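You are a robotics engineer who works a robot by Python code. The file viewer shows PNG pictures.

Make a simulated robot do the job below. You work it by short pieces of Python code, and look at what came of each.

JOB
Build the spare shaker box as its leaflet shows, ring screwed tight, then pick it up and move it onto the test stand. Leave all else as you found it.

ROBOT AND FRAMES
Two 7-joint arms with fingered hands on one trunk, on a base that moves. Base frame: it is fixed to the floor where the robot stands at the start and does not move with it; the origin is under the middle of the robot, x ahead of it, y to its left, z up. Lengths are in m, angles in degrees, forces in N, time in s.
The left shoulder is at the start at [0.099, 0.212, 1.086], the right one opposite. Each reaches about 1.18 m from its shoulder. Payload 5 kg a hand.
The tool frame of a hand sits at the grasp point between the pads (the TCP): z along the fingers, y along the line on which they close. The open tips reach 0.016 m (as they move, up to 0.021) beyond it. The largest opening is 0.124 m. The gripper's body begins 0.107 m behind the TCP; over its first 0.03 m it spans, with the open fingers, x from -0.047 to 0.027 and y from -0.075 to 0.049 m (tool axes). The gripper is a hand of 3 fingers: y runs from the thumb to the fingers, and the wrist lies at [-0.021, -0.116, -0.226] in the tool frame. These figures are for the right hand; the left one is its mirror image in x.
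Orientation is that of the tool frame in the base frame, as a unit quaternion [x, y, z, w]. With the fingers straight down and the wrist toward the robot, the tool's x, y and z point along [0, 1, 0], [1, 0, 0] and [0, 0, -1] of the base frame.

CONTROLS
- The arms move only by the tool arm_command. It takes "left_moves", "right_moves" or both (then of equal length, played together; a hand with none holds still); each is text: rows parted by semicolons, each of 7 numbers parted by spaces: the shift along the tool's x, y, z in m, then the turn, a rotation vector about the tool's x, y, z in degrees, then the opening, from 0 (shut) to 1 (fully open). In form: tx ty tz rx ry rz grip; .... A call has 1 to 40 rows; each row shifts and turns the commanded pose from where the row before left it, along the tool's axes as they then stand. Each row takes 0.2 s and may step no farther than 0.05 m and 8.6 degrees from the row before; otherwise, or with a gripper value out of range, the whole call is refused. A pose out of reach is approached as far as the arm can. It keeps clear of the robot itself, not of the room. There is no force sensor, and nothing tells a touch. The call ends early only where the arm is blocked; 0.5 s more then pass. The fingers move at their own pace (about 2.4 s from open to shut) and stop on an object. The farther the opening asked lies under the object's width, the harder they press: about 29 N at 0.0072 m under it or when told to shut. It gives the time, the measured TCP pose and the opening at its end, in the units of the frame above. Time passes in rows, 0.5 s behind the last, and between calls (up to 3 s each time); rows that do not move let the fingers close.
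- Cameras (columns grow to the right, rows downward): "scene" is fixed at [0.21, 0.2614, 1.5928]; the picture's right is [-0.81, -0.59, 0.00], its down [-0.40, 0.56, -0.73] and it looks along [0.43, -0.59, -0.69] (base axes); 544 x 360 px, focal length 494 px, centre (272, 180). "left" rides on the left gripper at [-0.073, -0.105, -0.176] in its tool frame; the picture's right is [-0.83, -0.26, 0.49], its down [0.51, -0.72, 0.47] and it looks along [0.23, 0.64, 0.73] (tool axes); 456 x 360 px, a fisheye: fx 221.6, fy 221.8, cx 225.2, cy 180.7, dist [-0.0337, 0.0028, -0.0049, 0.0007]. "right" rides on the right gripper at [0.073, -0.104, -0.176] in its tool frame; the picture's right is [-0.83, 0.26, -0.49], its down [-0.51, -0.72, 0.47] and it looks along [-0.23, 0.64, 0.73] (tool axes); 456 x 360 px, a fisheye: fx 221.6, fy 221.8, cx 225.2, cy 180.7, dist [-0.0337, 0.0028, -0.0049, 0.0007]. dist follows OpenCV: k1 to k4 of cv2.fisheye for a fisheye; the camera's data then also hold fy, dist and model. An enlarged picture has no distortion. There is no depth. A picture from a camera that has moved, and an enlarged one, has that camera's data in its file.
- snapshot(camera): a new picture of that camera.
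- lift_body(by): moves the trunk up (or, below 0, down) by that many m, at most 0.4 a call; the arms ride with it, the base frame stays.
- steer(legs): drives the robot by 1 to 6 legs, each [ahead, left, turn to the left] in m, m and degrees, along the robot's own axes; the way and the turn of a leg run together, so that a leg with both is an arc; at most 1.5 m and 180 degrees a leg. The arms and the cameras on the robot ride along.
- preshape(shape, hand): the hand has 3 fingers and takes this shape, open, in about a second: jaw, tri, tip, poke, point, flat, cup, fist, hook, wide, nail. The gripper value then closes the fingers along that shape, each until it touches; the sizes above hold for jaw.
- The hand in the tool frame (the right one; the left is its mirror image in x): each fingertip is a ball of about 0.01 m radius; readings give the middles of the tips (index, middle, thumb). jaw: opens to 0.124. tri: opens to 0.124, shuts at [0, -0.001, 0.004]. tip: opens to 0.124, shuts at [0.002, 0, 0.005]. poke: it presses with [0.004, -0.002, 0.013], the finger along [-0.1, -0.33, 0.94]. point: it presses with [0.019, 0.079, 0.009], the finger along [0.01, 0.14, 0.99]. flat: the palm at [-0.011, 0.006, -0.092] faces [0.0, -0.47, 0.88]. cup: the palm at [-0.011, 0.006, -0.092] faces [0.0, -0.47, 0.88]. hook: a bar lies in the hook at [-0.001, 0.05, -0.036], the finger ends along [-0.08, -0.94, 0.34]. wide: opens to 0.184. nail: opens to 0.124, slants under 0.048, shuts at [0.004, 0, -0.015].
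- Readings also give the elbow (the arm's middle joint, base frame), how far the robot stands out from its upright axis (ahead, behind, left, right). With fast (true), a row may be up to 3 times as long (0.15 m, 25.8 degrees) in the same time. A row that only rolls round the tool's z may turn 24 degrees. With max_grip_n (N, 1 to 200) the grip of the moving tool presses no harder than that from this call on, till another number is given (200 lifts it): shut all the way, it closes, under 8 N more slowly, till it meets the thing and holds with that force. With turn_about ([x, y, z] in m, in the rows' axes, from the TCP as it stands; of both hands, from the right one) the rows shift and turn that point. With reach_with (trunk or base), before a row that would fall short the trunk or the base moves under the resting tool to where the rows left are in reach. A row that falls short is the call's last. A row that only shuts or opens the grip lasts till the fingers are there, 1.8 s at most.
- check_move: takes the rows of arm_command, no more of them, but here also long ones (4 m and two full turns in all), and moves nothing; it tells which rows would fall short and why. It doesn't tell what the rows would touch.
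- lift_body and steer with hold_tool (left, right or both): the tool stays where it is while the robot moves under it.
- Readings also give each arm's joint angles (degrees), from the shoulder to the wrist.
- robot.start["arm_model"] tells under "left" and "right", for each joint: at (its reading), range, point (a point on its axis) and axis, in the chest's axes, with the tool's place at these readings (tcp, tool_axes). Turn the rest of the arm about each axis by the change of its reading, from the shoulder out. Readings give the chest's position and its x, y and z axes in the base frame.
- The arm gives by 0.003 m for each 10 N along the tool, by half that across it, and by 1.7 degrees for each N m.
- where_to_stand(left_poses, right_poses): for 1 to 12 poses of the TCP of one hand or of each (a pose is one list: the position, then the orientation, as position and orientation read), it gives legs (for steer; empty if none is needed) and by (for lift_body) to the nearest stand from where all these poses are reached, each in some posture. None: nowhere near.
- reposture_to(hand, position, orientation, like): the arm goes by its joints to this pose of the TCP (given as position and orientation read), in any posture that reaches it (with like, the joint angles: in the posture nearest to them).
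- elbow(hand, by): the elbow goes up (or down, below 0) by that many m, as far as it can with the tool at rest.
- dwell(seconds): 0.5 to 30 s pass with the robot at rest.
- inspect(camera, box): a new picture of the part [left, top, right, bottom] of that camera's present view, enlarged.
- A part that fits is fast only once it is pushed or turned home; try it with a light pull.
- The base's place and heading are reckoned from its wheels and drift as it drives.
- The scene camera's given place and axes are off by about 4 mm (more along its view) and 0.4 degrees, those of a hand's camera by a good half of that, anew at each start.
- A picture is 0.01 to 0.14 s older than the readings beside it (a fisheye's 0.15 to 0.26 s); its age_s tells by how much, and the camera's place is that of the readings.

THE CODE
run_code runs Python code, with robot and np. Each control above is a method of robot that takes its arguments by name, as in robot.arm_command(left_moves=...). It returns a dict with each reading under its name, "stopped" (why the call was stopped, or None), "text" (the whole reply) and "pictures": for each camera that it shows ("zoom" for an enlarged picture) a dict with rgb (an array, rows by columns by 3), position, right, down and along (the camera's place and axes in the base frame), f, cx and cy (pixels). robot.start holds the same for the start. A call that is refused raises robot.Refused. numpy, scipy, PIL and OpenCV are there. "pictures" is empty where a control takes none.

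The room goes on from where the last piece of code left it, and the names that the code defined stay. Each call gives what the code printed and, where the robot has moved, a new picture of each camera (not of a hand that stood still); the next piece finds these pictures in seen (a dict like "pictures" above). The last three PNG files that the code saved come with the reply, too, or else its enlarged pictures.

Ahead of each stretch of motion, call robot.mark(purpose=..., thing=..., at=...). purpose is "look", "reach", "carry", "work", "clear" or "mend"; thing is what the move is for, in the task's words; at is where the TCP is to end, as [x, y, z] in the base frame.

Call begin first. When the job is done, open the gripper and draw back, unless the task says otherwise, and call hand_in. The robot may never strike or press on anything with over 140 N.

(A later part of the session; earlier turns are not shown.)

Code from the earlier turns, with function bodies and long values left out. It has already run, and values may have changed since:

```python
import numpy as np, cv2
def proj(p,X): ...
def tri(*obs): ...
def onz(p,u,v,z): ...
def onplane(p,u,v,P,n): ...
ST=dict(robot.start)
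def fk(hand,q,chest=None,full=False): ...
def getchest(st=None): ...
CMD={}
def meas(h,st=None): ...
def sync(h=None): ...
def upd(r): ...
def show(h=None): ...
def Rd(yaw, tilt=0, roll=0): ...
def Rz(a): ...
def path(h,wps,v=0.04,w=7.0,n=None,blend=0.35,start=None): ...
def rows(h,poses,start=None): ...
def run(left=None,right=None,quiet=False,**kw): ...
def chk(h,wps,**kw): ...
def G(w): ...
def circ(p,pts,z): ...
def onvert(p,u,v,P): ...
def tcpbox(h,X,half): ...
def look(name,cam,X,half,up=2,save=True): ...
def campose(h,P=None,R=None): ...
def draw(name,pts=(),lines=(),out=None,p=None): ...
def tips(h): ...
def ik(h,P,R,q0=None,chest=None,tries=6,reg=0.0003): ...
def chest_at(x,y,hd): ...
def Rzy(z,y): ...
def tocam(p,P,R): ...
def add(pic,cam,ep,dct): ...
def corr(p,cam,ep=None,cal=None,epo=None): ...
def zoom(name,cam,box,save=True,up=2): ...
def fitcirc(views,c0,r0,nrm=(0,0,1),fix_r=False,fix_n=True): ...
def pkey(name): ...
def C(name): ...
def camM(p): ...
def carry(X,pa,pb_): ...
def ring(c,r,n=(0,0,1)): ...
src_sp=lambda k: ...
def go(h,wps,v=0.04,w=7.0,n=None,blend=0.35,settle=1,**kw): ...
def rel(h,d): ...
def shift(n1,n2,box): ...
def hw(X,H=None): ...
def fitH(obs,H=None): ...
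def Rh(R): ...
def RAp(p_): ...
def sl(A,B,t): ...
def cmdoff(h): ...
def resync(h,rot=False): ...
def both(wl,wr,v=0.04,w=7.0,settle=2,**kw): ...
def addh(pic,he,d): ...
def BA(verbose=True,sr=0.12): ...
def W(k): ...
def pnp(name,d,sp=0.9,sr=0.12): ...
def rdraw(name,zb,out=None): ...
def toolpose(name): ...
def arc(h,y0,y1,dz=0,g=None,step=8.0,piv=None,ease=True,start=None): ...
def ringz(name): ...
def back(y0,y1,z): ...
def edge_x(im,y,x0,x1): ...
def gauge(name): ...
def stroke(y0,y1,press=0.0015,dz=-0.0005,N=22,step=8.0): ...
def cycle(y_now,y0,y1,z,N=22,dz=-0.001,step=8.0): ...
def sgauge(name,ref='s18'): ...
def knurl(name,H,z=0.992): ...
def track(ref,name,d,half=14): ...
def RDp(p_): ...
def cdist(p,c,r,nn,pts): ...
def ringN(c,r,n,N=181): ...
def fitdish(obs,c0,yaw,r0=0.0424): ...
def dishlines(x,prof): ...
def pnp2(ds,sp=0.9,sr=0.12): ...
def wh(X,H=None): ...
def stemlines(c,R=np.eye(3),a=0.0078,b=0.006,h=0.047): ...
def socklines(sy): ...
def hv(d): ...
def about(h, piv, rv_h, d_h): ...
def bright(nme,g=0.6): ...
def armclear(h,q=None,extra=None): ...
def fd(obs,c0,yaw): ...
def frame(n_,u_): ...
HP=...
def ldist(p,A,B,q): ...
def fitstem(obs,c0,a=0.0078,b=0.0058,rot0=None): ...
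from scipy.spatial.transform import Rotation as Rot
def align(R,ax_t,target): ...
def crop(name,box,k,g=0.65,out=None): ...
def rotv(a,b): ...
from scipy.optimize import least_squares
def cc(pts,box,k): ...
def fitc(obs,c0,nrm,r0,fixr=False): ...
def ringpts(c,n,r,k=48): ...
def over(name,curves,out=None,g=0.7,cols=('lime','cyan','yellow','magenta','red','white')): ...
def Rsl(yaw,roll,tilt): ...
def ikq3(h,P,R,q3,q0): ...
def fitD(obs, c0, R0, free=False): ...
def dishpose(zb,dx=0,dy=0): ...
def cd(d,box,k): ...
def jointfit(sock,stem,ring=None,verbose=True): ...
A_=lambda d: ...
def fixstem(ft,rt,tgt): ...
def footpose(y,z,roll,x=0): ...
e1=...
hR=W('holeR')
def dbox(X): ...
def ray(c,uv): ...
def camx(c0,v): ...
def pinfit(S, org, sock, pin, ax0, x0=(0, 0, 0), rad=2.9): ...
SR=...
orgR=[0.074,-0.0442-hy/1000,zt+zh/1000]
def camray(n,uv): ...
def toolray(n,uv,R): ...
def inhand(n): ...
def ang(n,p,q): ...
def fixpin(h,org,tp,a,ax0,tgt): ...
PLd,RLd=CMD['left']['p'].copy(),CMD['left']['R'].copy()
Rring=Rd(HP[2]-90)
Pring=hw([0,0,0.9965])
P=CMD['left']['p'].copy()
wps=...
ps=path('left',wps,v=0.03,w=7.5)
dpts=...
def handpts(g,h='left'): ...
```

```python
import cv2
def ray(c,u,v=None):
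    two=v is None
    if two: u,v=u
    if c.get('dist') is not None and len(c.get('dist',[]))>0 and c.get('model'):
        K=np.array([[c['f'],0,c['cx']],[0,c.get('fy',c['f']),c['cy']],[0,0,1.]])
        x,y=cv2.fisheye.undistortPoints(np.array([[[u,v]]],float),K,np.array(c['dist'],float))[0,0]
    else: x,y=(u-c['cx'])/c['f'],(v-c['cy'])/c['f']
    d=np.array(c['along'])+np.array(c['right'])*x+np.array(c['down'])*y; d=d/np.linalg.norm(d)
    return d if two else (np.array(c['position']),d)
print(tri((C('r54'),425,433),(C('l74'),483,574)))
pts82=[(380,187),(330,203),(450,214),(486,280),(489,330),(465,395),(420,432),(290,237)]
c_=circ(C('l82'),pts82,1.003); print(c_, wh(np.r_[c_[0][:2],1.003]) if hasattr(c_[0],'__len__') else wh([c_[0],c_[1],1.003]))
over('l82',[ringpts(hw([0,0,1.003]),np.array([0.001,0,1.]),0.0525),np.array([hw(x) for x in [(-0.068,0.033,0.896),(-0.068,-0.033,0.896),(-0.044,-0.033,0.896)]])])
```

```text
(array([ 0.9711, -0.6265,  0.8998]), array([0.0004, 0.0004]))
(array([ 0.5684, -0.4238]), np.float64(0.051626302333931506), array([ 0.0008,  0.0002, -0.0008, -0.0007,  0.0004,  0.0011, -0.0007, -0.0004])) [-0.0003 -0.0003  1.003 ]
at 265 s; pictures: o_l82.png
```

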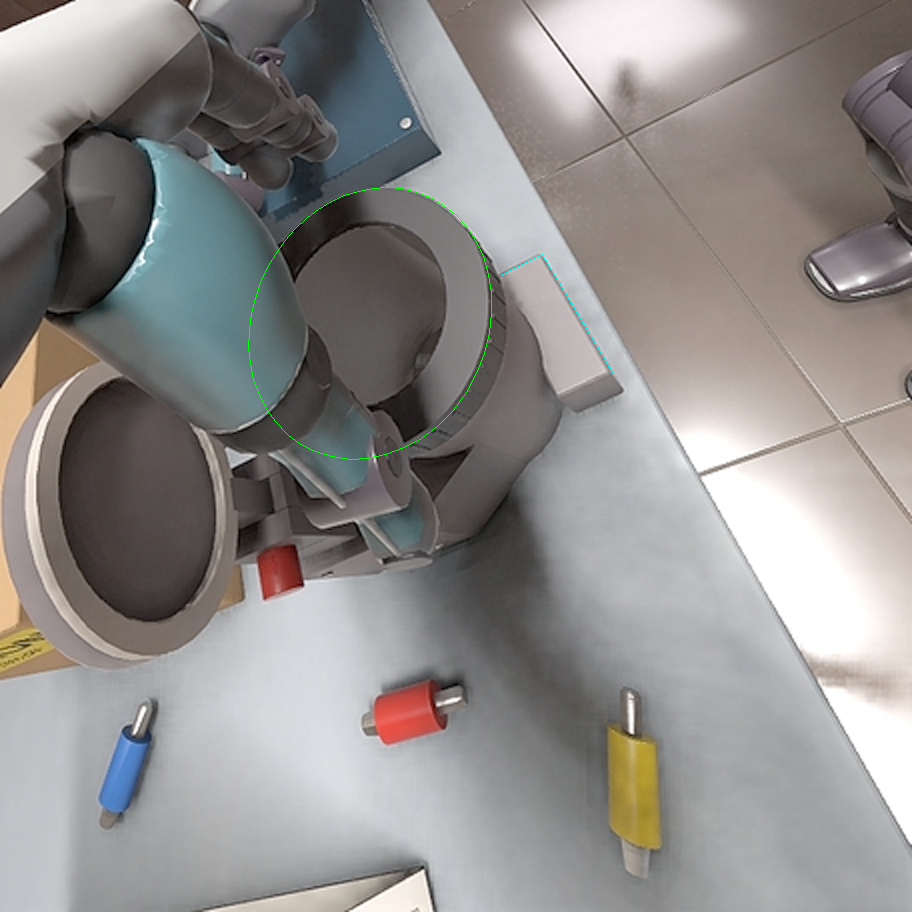

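```python
Pring=hw([0,-0.0014,0.9955])
r=go('left',[(Pring,None,None)],v=0.012,settle=0)
r=run(left=[(Pring,Rring,G(0.108)),(Pring,Rring,G(0.085)),(Pring,Rring,G(0.085))],max_grip_n=30)
print([np.round(wh(x),4) for x in tips('left')],ST['left_fingertips']); show('right')
look('r62','right',hw([0.05,-0.05,0.99]),60)
look('l83','left',hw([0.0,0,0.97]),110)
```

```text
left p [ 0.5694 -0.4232  0.9973] err mm [0.7766 1.652  1.8   ] rot err [ 0.11 -0.   -0.06] gap 0.119 q [85.2, 54.9, -90.5, 119.6, 92.9, -49.7, -29.2] elbow [0.4279, 0.0962, 1.2852]
left p [ 0.5692 -0.4227  0.9974] err mm [0.5766 2.152  1.9   ] rot err [ 0.34 -0.13  0.05] gap 0.0978 q [85.1, 55.0, -90.5, 119.7, 92.8, -49.7, -29.0] elbow [0.4289, 0.0953, 1.2847]
[array([-0.0119, -0.0547,  0.992 ]), array([ 0.0125, -0.0555,  0.9923]), array([0.0004, 0.0615, 0.9938])] [[-0.0124, 0.0555, 0.005], [0.012, 0.0563, 0.0048], [0.0, -0.0607, 0.004]]
right p [ 0.6331 -0.5089  0.9758] err mm [ 0.5824 -0.9924 -0.9337] rot err [ 0.14 -0.33 -0.31] gap 0.0041 q [10.9, 12.3, -9.1, 116.0, 55.0, -61.5, 74.1] elbow [0.0791, -0.7623, 0.897]
at 268 s; pictures: scene, left, r62.png, l83.png
```

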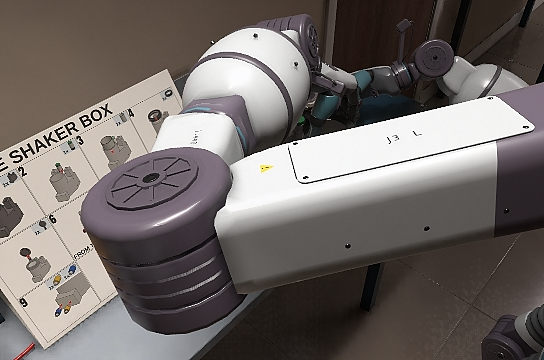

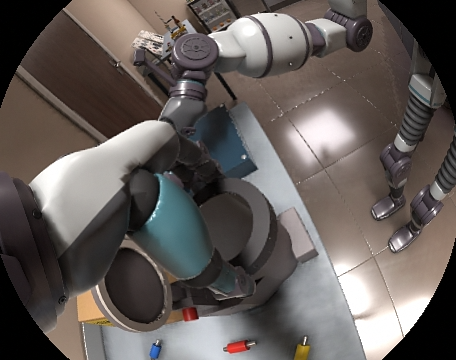

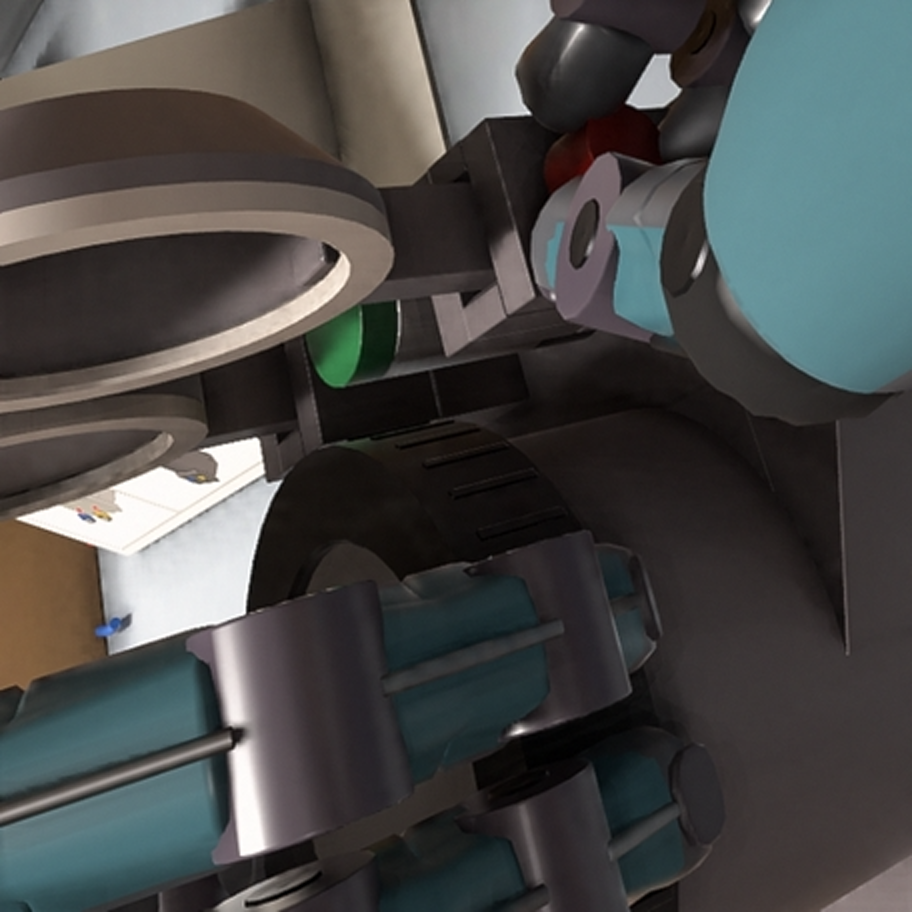

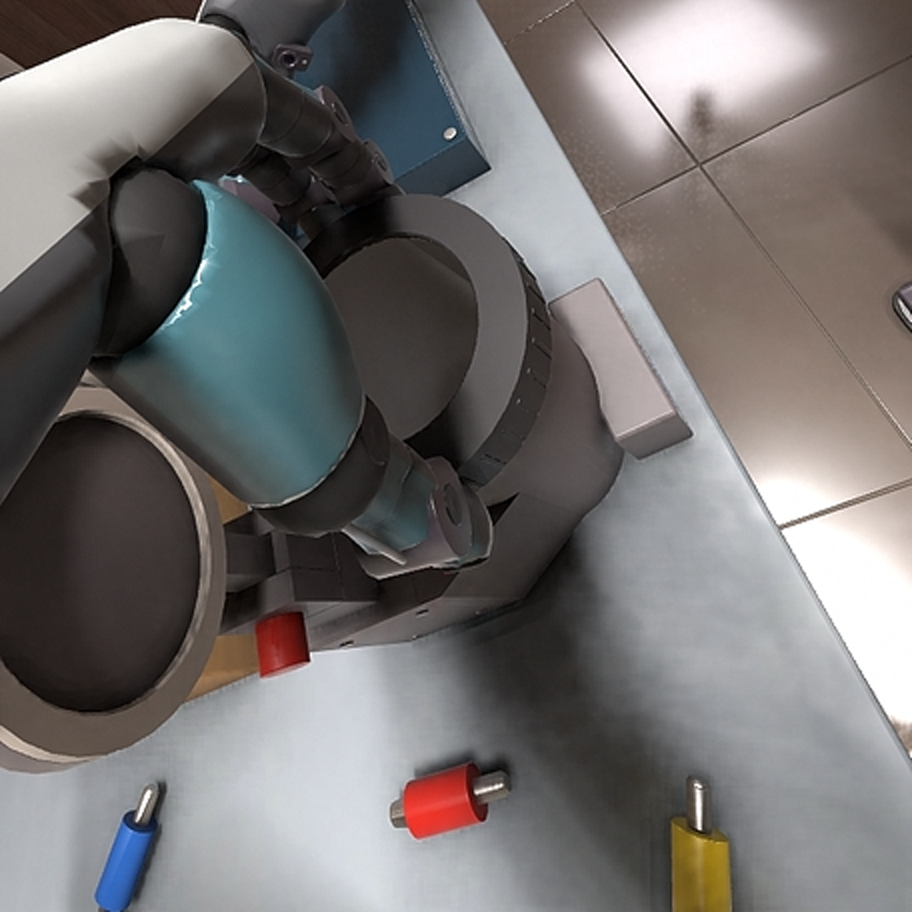

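```python
P,R=CMD['right']['p'].copy(),CMD['right']['R'].copy(); Ppin0=P.copy()
robot.mark(purpose='work',thing='second red pin',at=(P+hv([0,0.006,0])).tolist())
r=run(right=[(P+hv([0,d,0]),R,0.0) for d in [0.001,0.003,0.005,0.007,0.009,0.011,0.013,0.013,0.013]],max_grip_n=24)
show('left'); print(ST['right_fingertips'],[np.round(wh(x),4) for x in tips('right')])
look('r63','right',hR+hv([0,-0.004,0]),30,save=False); crop('r63',(0,0,912,912),1,0.5)
look('l84','left',hw([0.0,0,0.97]),110)
```

```text
right p [ 0.6362 -0.4993  0.9773] err mm [ 2.8129 -4.3633  0.5663] rot err [ 0.3  -0.16 -0.42] gap 0.0028 q [11.4, 13.0, -10.9, 116.0, 54.4, -60.0, 75.7] elbow [0.0814, -0.7687, 0.8976]
left p [ 0.5684 -0.4216  0.9973] err mm [-0.2234  3.252   1.8   ] rot err [ 0.34 -0.01  0.74] gap 0.0951 q [86.0, 55.3, -91.5, 120.0, 92.5, -48.9, -28.2] elbow [0.4274, 0.0965, 1.2889]
[[0.013, 0.0132, 0.0054], [-0.0123, 0.007, 0.0038], [0.002, -0.0108, 0.0034]] [array([ 0.0911, -0.0672,  0.9801]), array([ 0.0714, -0.0684,  0.9629]), array([ 0.065 , -0.0665,  0.9848])]
at 270 s; pictures: scene, right, left, c_r63.png, l84.png
```

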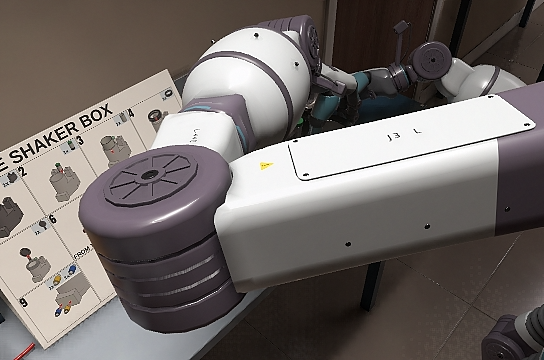

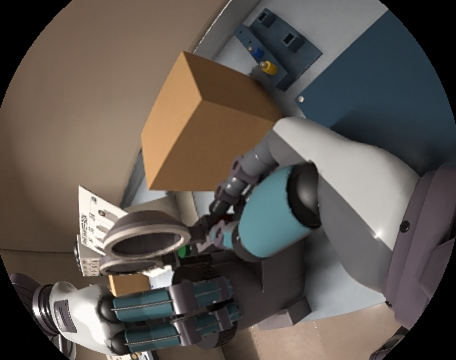

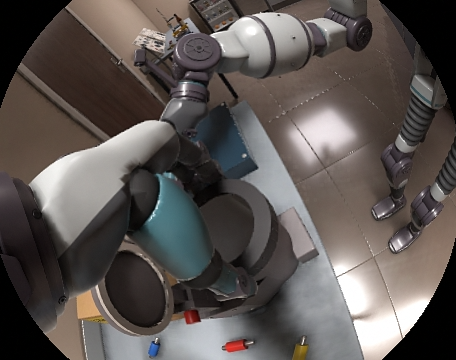

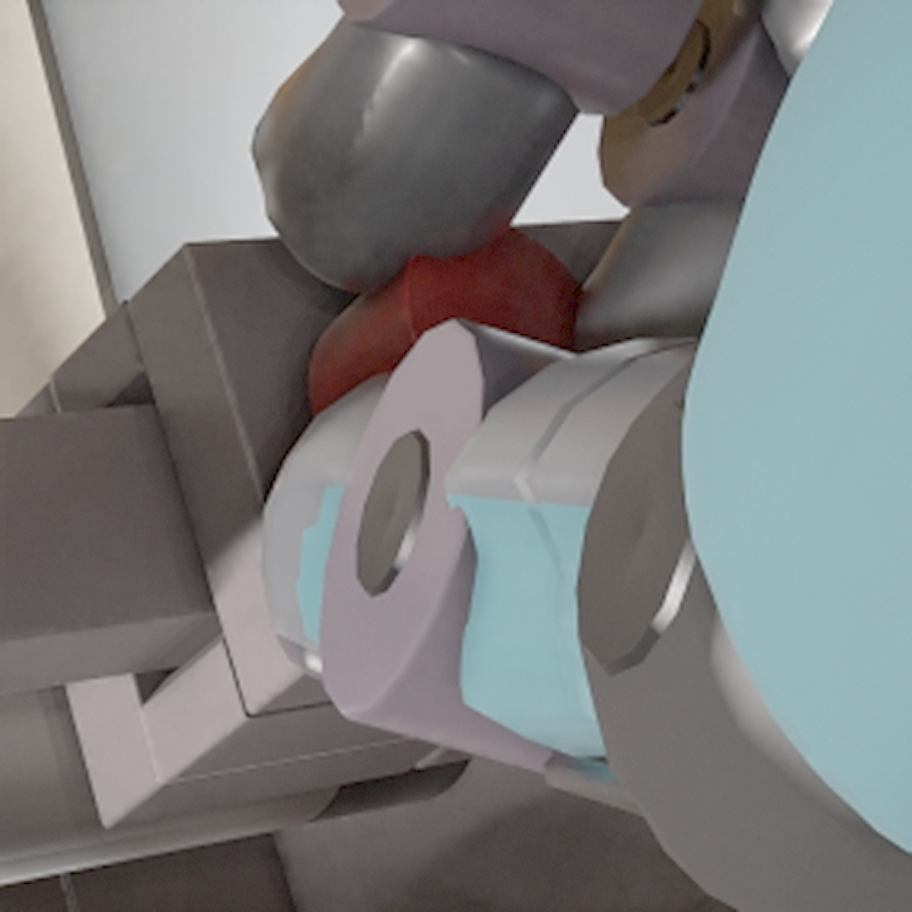

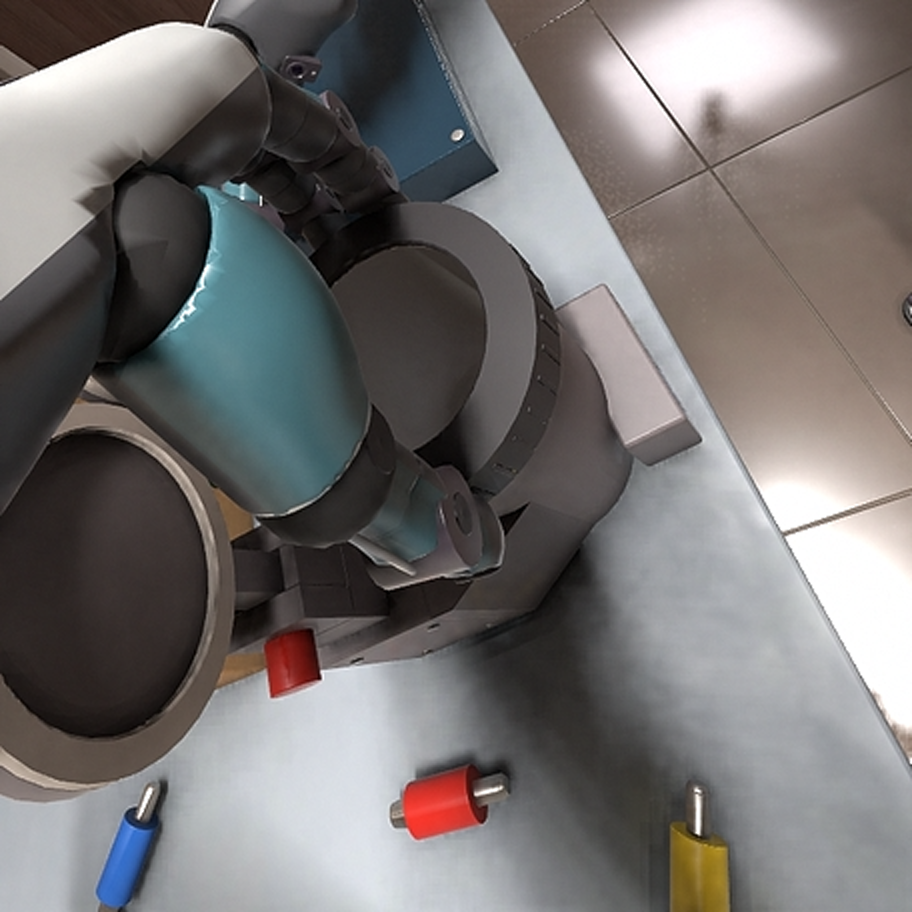

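```python
def headgap(n,S,org,sock,rings,ax0,rho=7.75):
    c0=C(n); toW=lambda v: hw(np.array(org)+np.array(v)/1000); ax0=np.array(ax0,float); e1=np.cross(ax0,[0,0,1.])
    def f(x):
        c=camx(c0,x[3:9]); out=list(x[3:6]/8*0.1)+list(x[6:9]/2.0*0.1)+[x[1]/0.4*0.1,x[2]/0.4*0.1]
        sc=np.linalg.norm(c['position']-toW([0,0,0]))/c['f']*1000; Aw=hv(ax0)
        for k,uv in sock.items(): out+=list((proj(c,toW(S[k]))-np.array(uv))*sc)
        for (s,r_),uv in rings.items():
            cc_=toW(-ax0*(x[0]+s)+e1*x[1]+np.array([0,0,x[2]]))
            for p_ in uv:
                d=ray(c,p_); t=((cc_-c['position'])@Aw)/(d@Aw); out.append((np.linalg.norm(c['position']+d*t-cc_)*1000-r_)*0.7)
        return np.array(out)
    s=least_squares(f,np.zeros(9)+0.01); cov=np.linalg.inv(s.jac.T@s.jac)*0.015
    print('gap,lat,z',np.round(s.x[:3],2),'sd',np.round(np.sqrt(np.diag(cov))[:3],2),'cam',np.round(s.x[3:],2),'rms',round(np.sqrt(np.mean(s.fun**2)),3))
headgap('r63',SR,orgR,{'R+-':(188,244),'Rs3':(127,302),'Rs1':(248,715),'R-+':(108,827),'Rs2':(160,783),'Rm-+':(415,769),'mfl':(143,703),'mfr':(222,638)},
  {(0,7.75):[(308,385),(315,352),(314,415)],(13.7,7.75):[(408,275),(414,335),(412,257),(508,226),(580,290),(575,345)]},[0,1,0])
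```

```text
gap,lat,z [ 1.96  1.22 -0.76] sd [0.52 0.27 0.39] cam [-6.49 -3.38 -0.38  0.26 -0.26 -1.37] rms 0.239
at 270 s; pictures: none, as the robot has not moved
```

```python
P=Ppin0+hv([0.001,0.007,0])
r=run(right=[(Ppin0+hv([0,0.010,0]),R,0.0),(P,R,0.0),(P,R,G(0.016))])
r=go('right',[(P+hv([0,-0.019,0]),None,None)],v=0.008,settle=2)
show('left')
look('r64','right',hR+hv([0,-0.004,0]),30,save=False); crop('r64',(0,0,912,912),1,0.5)
```

```text
right p [ 0.6345 -0.5017  0.9759] err mm [ 0.5165 -0.7099 -0.8337] rot err [ 0.22 -0.34 -0.45] gap 0.0177 q [11.5, 13.3, -10.7, 115.9, 54.6, -60.0, 75.5] elbow [0.0821, -0.7701, 0.8987]
right p [ 0.6345 -0.521   0.976 ] err mm [ 1.7873 -1.0524 -0.7337] rot err [ 0.   -0.32 -0.38] gap 0.0167 q [11.2, 14.8, -9.3, 115.8, 56.9, -60.2, 74.6] elbow [0.077, -0.7805, 0.9018]
left p [ 0.5686 -0.4235  0.997 ] err mm [-0.0234  1.352   1.5   ] rot err [ 0.11 -0.12  0.17] gap 0.096 q [86.0, 55.1, -91.4, 119.9, 93.0, -49.0, -29.0] elbow [0.4288, 0.0936, 1.2884]
at 273 s; pictures: scene, right, c_r64.png
```

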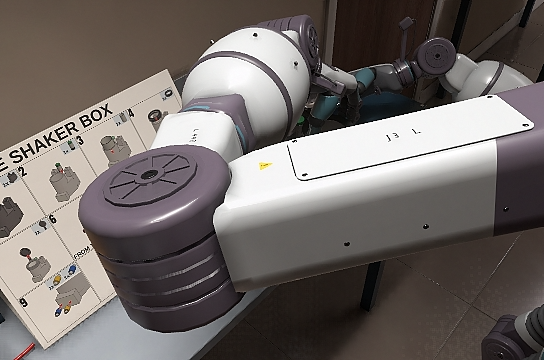

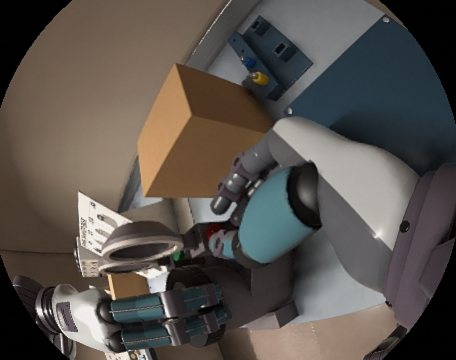

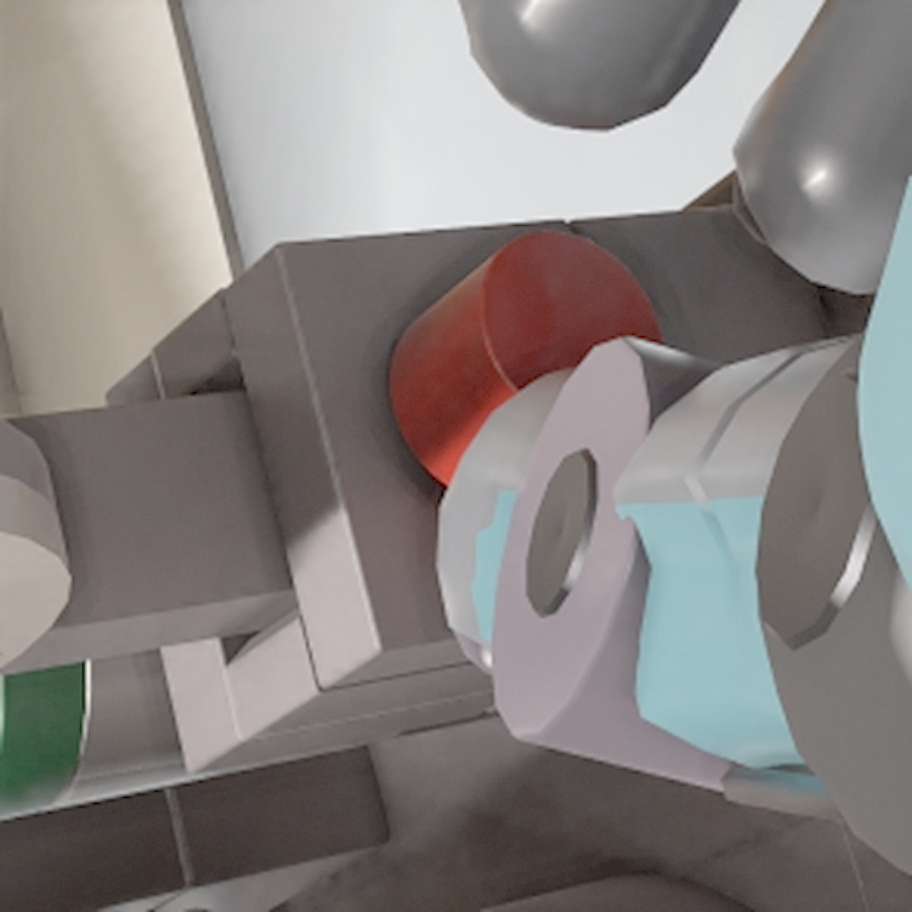

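```python
sk64={'R+-':(279,243),'Rs3':(223,289),'R++':(106,397),'R--':(382,652),'Rs1':(321,689),'R-+':(190,773),'Rs2':(240,740),'mfl':(226,667),'mfr':(297,610),'Rm+-':(567,221)}
rg64={(0,7.75):[(389,385),(397,345),(400,430),(425,470),(445,488)],(13.7,7.75):[(482,300),(495,255),(545,230),(600,247),(645,292),(661,335),(495,360),(517,390)]}
headgap('r64',SR,orgR,sk64,rg64,[0,1,0])
```

```text
gap,lat,z [4.34 0.23 0.55] sd [0.54 0.21 0.38] cam [ 4.24  0.92  2.17 -0.53 -0.06  1.12] rms 0.125
at 273 s; pictures: none, as the robot has not moved
```

```python
P=CMD['right']['p'].copy()
r=run(right=[(P,R,0.0)],max_grip_n=30)
print(ST['right_fingertips'],[np.round(wh(x),4) for x in tips('right')])
look('r65','right',hR+hv([0,-0.004,0]),30,save=False); crop('r65',(0,0,912,912),1,0.5)
look('l85','left',hw([0.06,0.05,0.97]),45,save=False); crop('l85',(0,0,912,912),1,0.55)
```

```text
right p [ 0.6345 -0.5208  0.9759] err mm [ 1.7873 -0.8524 -0.8337] rot err [ 0.   -0.32 -0.38] gap 0.0 q [11.2, 14.8, -9.3, 115.8, 56.9, -60.2, 74.6] elbow [0.077, -0.7805, 0.9018]
[[0.0126, 0.0032, 0.0044], [-0.0118, 0.0039, 0.0043], [-0.0003, -0.0052, 0.0031]] [array([ 0.0823, -0.0885,  0.9841]), array([ 0.069 , -0.0892,  0.9636]), array([ 0.068 , -0.089 ,  0.9783])]
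at 274 s; pictures: scene, right, c_r65.png, c_l85.png
```

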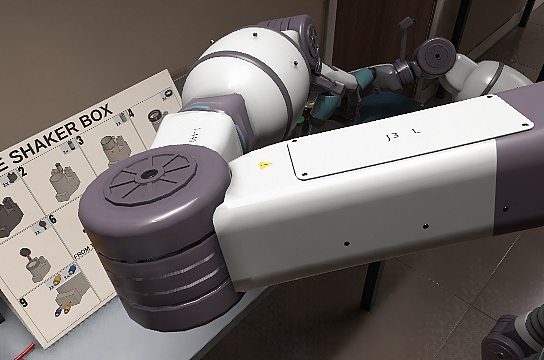

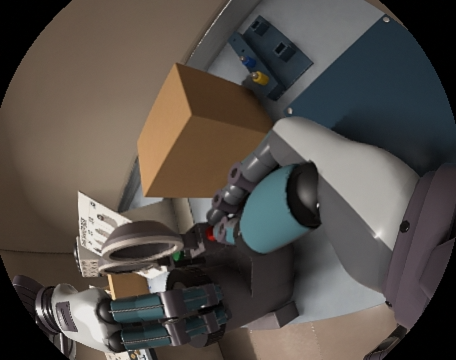

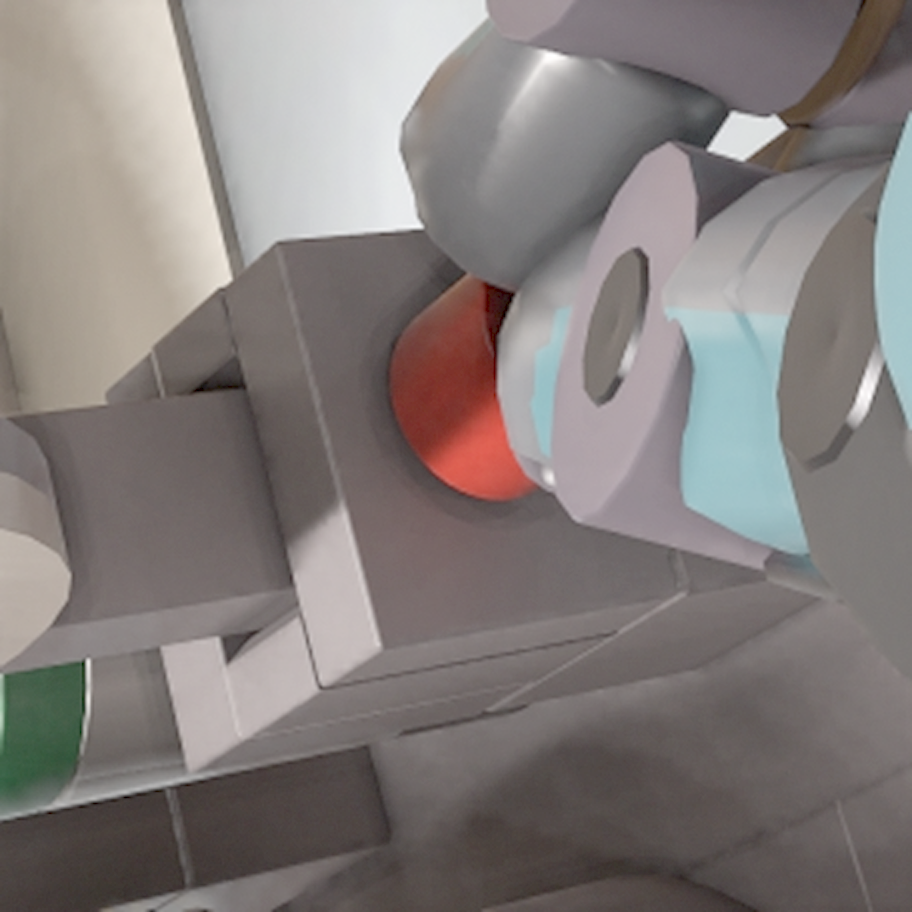

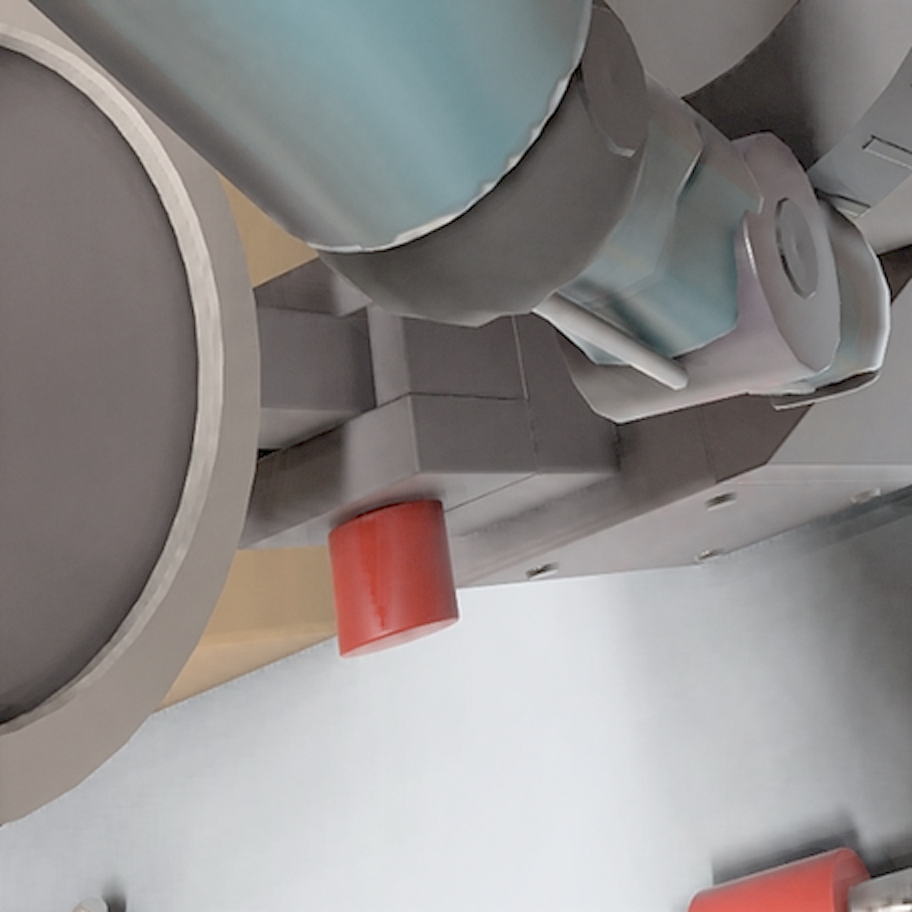

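```python
PLr,RLr=CMD['left']['p'].copy(),CMD['left']['R'].copy()
ds=[0.002,0.0045,0.007,0.0095,0.012,0.0145,0.017,0.017,0.017]
ks=[0,0,0.1,0.3,0.55,0.8,1,1,1]
Rr=[(P+hv([0.001,d,0]),R,0.0) for d in ds]
L=[(PLr+hv([0,-0.002*k,0]),Rz(-3*k)@RLr,CMD['left']['g']) for k in ks]
r=run(left=L,right=Rr)
print(ST['right_fingertips'],[np.round(wh(x),4) for x in tips('right')])
look('r66','right',hR+hv([0,-0.004,0]),30,save=False); crop('r66',(0,0,912,912),1,0.5)
```

```text
left p [ 0.5688 -0.4223  0.9964] err mm [0.3104 4.5475 0.9   ] rot err [ 0.11 -0.12  1.68] gap 0.095 q [85.9, 55.0, -91.2, 119.5, 94.1, -49.5, -31.2] elbow [0.4284, 0.0955, 1.2856]
right p [ 0.6372 -0.5089  0.9771] err mm [ 2.3525 -5.8475  0.3663] rot err [ 0.15 -0.34 -0.67] gap 0.0 q [11.5, 13.8, -10.3, 115.8, 55.2, -60.0, 75.4] elbow [0.0799, -0.7775, 0.9011]
[[0.01, 0.0057, 0.0046], [-0.0152, 0.0019, 0.0028], [-0.0011, -0.0009, 0.0008]] [array([ 0.0848, -0.0767,  0.9817]), array([ 0.0672, -0.0784,  0.9633]), array([ 0.0728, -0.0798,  0.9766])]
at 277 s; pictures: scene, right, c_r66.png
```

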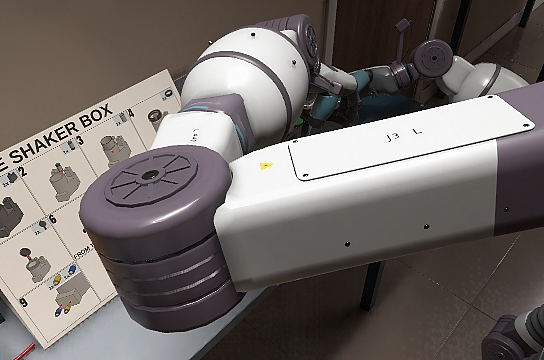

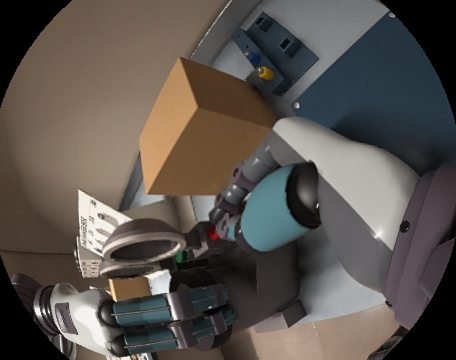

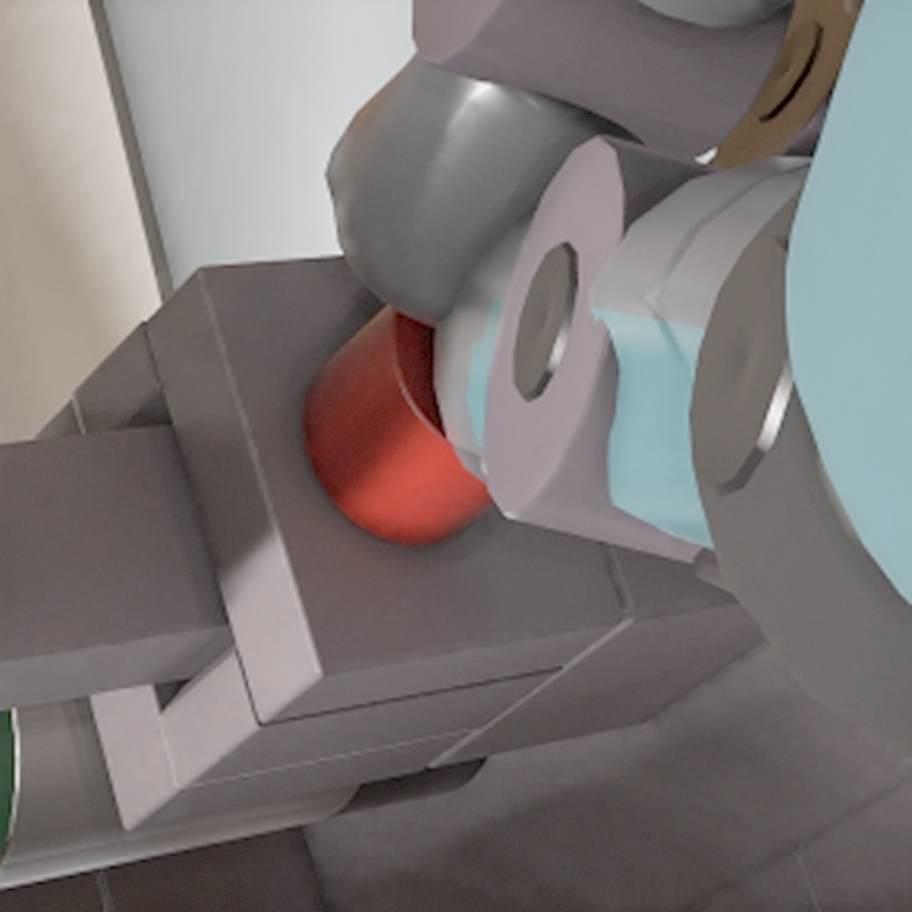

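```python
sk={'R+-':(202,268),'Rs3':(145,321),'R--':(324,674),'Rs1':(260,724),'R-+':(127,832),'Rs2':(178,788),'mfl':(161,714),'mfr':(236,644),'Rm--':(632,617),'Rm-+':(427,769)}
rg={(0,7.75):[(305,425),(313,380),(318,475),(355,523),(415,545),(455,535)],(13.7,7.75):[(395,335),(402,380),(425,422),(445,440)]}
headgap('r66',SR,orgR,sk,rg,[0,1,0])
sk65={'R+-':(279,241),'Rs3':(223,287),'R++':(106,395),'R--':(383,651),'Rs1':(321,688),'R-+':(190,772),'Rs2':(240,739),'mfl':(226,665),'mfr':(297,608),'Rm--':(688,592),'Rm-+':(484,713)}
headgap('r65',SR,orgR,sk65,{(0,7.75):[(389,383),(397,343),(400,428),(440,478),(495,499),(520,496)],(13.7,7.75):[(484,295),(493,345)]},[0,1,0])
```

```text
gap,lat,z [ 0.08 -0.03 -0.25] sd [0.6  0.23 0.42] cam [-7.86 -1.27  1.44 -0.35  0.16 -2.05] rms 0.1
gap,lat,z [4.08 0.27 0.31] sd [0.67 0.21 0.44] cam [ 5.52  1.31  0.53 -0.21  0.03  1.36] rms 0.124
at 277 s; pictures: none, as the robot has not moved
```

```python
def Rplug(phi,yawh): 
    Rh0=Rz(yawh); return Rzy(Rh0@[1,0,0],Rh0@[0,np.sin(np.radians(phi)),-np.cos(np.radians(phi))])
ch=np.array(ST['chest position'])
for yawh in [HP[2],10,25]:
  for phi in [0,30,45,70]:
    R_=Rplug(phi,yawh); org=np.array([HP[0]-0.015,HP[1],0]); Pp=org+Rz(yawh)@[-0.068-0.04,0.017,0.879]
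    o=ik('right',Pp,R_,q0=np.array([10,30,-30,120,60,-30,60.]))
    print(round(yawh),phi,np.round(o[0]),'%.4f'%o[1],'elbow',np.round(o[3],3),'wrist',np.round(Pp+R_@[-0.021,-0.116,-0.226],3),'cam',np.round(Pp+R_@[0.073,-0.104,-0.176],3))
# table edge from the left camera
for uv in [(484,5),(600,205),(780,525),(905,755)]: X=onz(C('l84'),*uv,0.851); print(np.round(X,4),np.round(wh(X),4))
```

```text
-4 0 [   5.   13.  -66.  122.  -46.  -82. -120.] 0.0000 elbow [ 0.01  -0.737  0.893] wrist [ 0.223 -0.363  0.995] cam [ 0.267 -0.46   0.983]
-4 30 [  8.  23. -68. 127. -38. -65. -92.] 0.0000 elbow [ 0.029 -0.816  0.91 ] wrist [ 0.219 -0.424  0.99 ] cam [ 0.264 -0.502  0.933]
-4 45 [  7.  26. -66. 127. -39. -53. -78.] 0.0000 elbow [ 0.017 -0.842  0.921] wrist [ 0.217 -0.451  0.976] cam [ 0.263 -0.512  0.901]
-4 70 [  4.  30. -63. 125. -53. -34. -44.] 0.0000 elbow [-0.002 -0.872  0.936] wrist [ 0.215 -0.486  0.938] cam [ 0.263 -0.51   0.846]
10 0 [  14.   27.  -73.  129.  -34.  -76. -119.] 0.0000 elbow [ 0.07  -0.855  0.926] wrist [ 0.218 -0.444  0.995] cam [ 0.284 -0.528  0.983]
10 30 [ 15.  35. -70. 131. -26. -55. -95.] 0.0000 elbow [ 0.066 -0.914  0.956] wrist [ 0.229 -0.504  0.99 ] cam [ 0.291 -0.569  0.933]
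10 45 [ 14.  38. -69. 131. -26. -42. -80.] 0.0000 elbow [ 0.059 -0.938  0.971] wrist [ 0.234 -0.531  0.976] cam [ 0.293 -0.579  0.901]
10 70 [  7.  40. -61. 127. -38. -19. -51.] 0.0000 elbow [ 0.016 -0.945  0.978] wrist [ 0.24  -0.565  0.938] cam [ 0.292 -0.577  0.846]
25 0 [  30.   41.  -85.  133.  -24.  -65. -115.] 0.0000 elbow [ 0.15  -0.964  1.004] wrist [ 0.235 -0.53   0.995] cam [ 0.32  -0.594  0.983]
25 30 [  24.   47.  -74.  133.  -11.  -40. -100.] 0.0000 elbow [ 0.108 -0.999  1.026] wrist [ 0.261 -0.585  0.99 ] cam [ 0.338 -0.632  0.933]
25 45 [ 27.  50. -76. 131. -12. -26. -85.] 0.0000 elbow [ 0.114 -1.017  1.046] wrist [ 0.272 -0.61   0.976] cam [ 0.342 -0.642  0.901]
25 70 [ 20.  51. -68. 125. -26.  -4. -53.] 0.0000 elbow [ 0.08  -1.019  1.043] wrist [ 0.287 -0.641  0.938] cam [ 0.341 -0.639  0.846]
[ 0.458  -0.7305  0.851 ] [-0.0899 -0.3138  0.851 ]
[ 0.4783 -0.5173  0.851 ] [-0.084  -0.0997  0.851 ]
[ 0.4965 -0.3452  0.851 ] [-0.0773  0.0733  0.851 ]
[ 0.5053 -0.2744  0.851 ] [-0.0733  0.1445  0.851 ]
at 277 s; pictures: none, as the robot has not moved
```

```python
def longrows(h,poses):
    P0,R0=CMD[h]['p'],CMD[h]['R']; out=[]
    for P1,R1 in poses:
        d=R0.T@(P1-P0); rv=np.degrees(Rot.from_matrix(R0.T@R1).as_rotvec()); out.append(' '.join('%.5f'%v for v in [*d,*rv,0.0])); P0,R0=P1,R1
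    return '; '.join(out)
Rv=Rd(30)
for yawh in [-4,8,16,25]:
  for phi in [0,30,45]:
    R_=Rplug(phi,yawh); org=np.array([HP[0]-0.015,HP[1],0]); Pp=org+Rz(yawh)@[-0.068-0.02,0.017,0.879]
    poses=[(np.array([0.66,-0.65,1.02]),CMD['right']['R']),(np.array([0.80,-0.63,1.0]),Rv),(np.array([0.50,-0.62,1.02]),sl(Rv,R_,0.6)),(Pp+Rz(yawh)@[-0.035,-0.03,0.03],R_),(Pp+Rz(yawh)@[-0.03,0,0],R_),(Pp,R_)]
    t=robot.check_move(right_moves=longrows('right',poses))['text']
    print(yawh,phi,t[:330].replace('\n',' / ').split('right fingertips')[0])
```

```text
-4 0 right hand would fall short: row 3 (row 3: joint 4 at its end (1 is at the shoulder); short by 0.006 m and 1.0 degrees; another posture of the arm reaches the last pose; with reach_with the robot looks for a place from which the rows are in reach) / 
-4 30 right hand would fall short: row 3, 4 (row 3: joint 4 at its end (1 is at the shoulder); short by 0.033 m and 9.0 degrees; another posture of the arm reaches the last pose; with reach_with the robot looks for a place from which the rows are in reach) / 
-4 45 right hand would fall short: row 3, 4 (row 3: joint 4 at its end (1 is at the shoulder); short by 0.041 m and 10.0 degrees; another posture of the arm reaches the last pose; with reach_with the robot looks for a place from which the rows are in reach) / 
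8 0 right hand would fall short: row 3, 4 (row 3: joint 4 at its end (1 is at the shoulder); short by 0.023 m and 7.0 degrees; another posture of the arm reaches the last pose; with reach_with the robot looks for a place from which the rows are in reach) / 
8 30 right hand would fall short: row 3, 4 (row 3: joint 4 at its end (1 is at the shoulder); short by 0.04 m and 11.0 degrees; another posture of the arm reaches the last pose; with reach_with the robot looks for a place from which the rows are in reach) / 
8 45 right hand would fall short: row 3, 4 (row 3: joint 4 at its end (1 is at the shoulder); short by 0.042 m and 11.0 degrees; another posture of the arm reaches the last pose; with reach_with the robot looks for a place from which the rows are in reach) / 
16 0 right hand would fall short: row 3, 4 (row 3: joint 4 at its end (1 is at the shoulder); short by 0.031 m and 11.0 degrees; another posture of the arm reaches the last pose; with reach_with the robot looks for a place from which the rows are in reach) / 
16 30 right hand would fall short: row 3, 4 (row 3: joint 4 at its end (1 is at the shoulder); short by 0.042 m and 12.0 degrees; another posture of the arm reaches the last pose; with reach_with the robot looks for a place from which the rows are in reach) / 
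16 45 right hand would fall short: row 3, 4 (row 3: joint 4 at its end (1 is at the shoulder); short by 0.04 m and 10.0 degrees; another posture of the arm reaches the last pose; with reach_with the robot looks for a place from which the rows are in reach) / 
25 0 right hand would fall short: row 3, 4 (row 3: joint 4 at its end (1 is at the shoulder); short by 0.038 m and 13.0 degrees; another posture of the arm reaches the last pose; with reach_with the robot looks for a place from which the rows are in reach) / 
25 30 right hand would fall short: row 3, 4 (row 3: joint 4 at its end (1 is at the shoulder); short by 0.04 m and 12.0 degrees; another posture of the arm reaches the last pose; with reach_with the robot looks for a place from which the rows are in reach) / 
25 45 right hand would fall short: row 3, 4 (row 3: joint 4 at its end (1 is at the shoulder); short by 0.034 m and 10.0 degrees; another posture of the arm reaches the last pose; with reach_with the robot looks for a place from which the rows are in reach) /
at 277 s; pictures: scene
```

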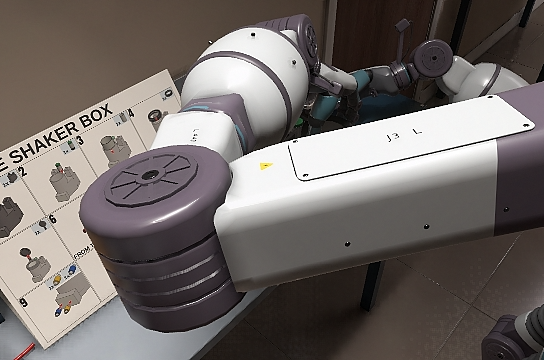

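```python
for yawh in [-4,6,16]:
  for phi in [15,30,45]:
    R_=Rplug(phi,yawh); org=np.array([HP[0]-0.012,HP[1],0]); Pp=org+Rz(yawh)@[-0.068-0.012,0.017,0.879]
    poses=[(np.array([0.66,-0.65,1.02]),CMD['right']['R']),(np.array([0.80,-0.63,0.98]),Rv),(np.array([0.66,-0.64,0.99]),sl(Rv,R_,0.7)),(np.array([0.55,-0.60,0.975]),R_),(np.array([0.47,-0.53,0.93]),R_),(Pp+Rz(yawh)@[-0.045,-0.02,0.005],R_),(Pp+Rz(yawh)@[-0.035,0,0],R_),(Pp,R_)]
    t=robot.check_move(right_moves=longrows('right',poses))['text']
    print(yawh,phi,t[:230].replace('\n',' / ').split('right fingertips')[0])
```

```text
-4 15 every row is in reach / 
-4 30 every row is in reach / 
-4 45 every row is in reach / 
6 15 every row is in reach / 
6 30 every row is in reach / 
6 45 every row is in reach / 
16 15 every row is in reach / 
16 30 every row is in reach / 
16 45 every row is in reach /
at 277 s; pictures: scene
```

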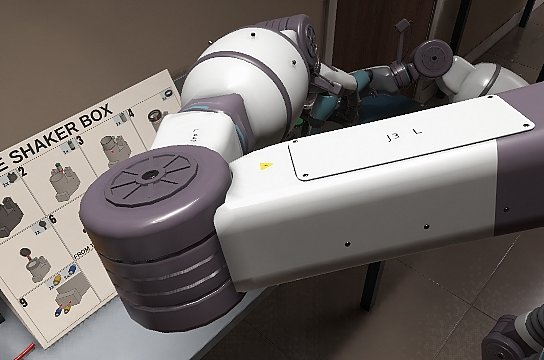

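```python
bt_=tri((C('l73'),681,735),(C('l55'),471,776),(C('l58'),627,797)); yt_=tri((C('l55'),710,676),(C('l58'),825,714),(C('l57'),815,742)); print(bt_,yt_)
def prof(n,c,pts):
    for p_ in pts:
        o,d=ray(C(n),*p_); 
        # closest approach to the vertical axis
        t=((c[:2]-o[:2])@d[:2])/(d[:2]@d[:2]); X=o+d*t; print(p_,'r %.4f z %.4f'%(np.linalg.norm(X[:2]-c[:2]),X[2]))
prof('l73',bt_[0],[(658,745),(703,724),(657,780),(726,752),(650,800),(752,762),(693,875),(790,843)])
look('l86','left',[0.84,-0.61,0.89],10,save=False) if False else None
for n,c in [('l55',bt_[0]),('l73',bt_[0]),('l55',yt_[0])]:
    pass
cur=lambda c:[ringpts(np.r_[c[:2],z],np.array([0.001,0,1.]),r_) for z,r_ in[(0.902,0.003),(0.893,0.009),(0.876,0.009)]]
over('l73',cur(bt_[0])); over('l55',cur(bt_[0])+cur(yt_[0]))
```

```text
(array([ 0.8711, -0.6135,  0.9041]), array([0.0013, 0.0005, 0.001 ])) (array([ 0.8221, -0.6096,  0.9007]), array([0.0005, 0.0003, 0.0004]))
(658, 745) r 0.0049 z 0.9041
(703, 724) r 0.0024 z 0.9035
(657, 780) r 0.0075 z 0.8982
(726, 752) r 0.0035 z 0.8965
(650, 800) r 0.0099 z 0.8954
(752, 762) r 0.0063 z 0.8923
(693, 875) r 0.0096 z 0.8775
(790, 843) r 0.0059 z 0.8737
at 277 s; pictures: o_l73.png, o_l55.png
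```

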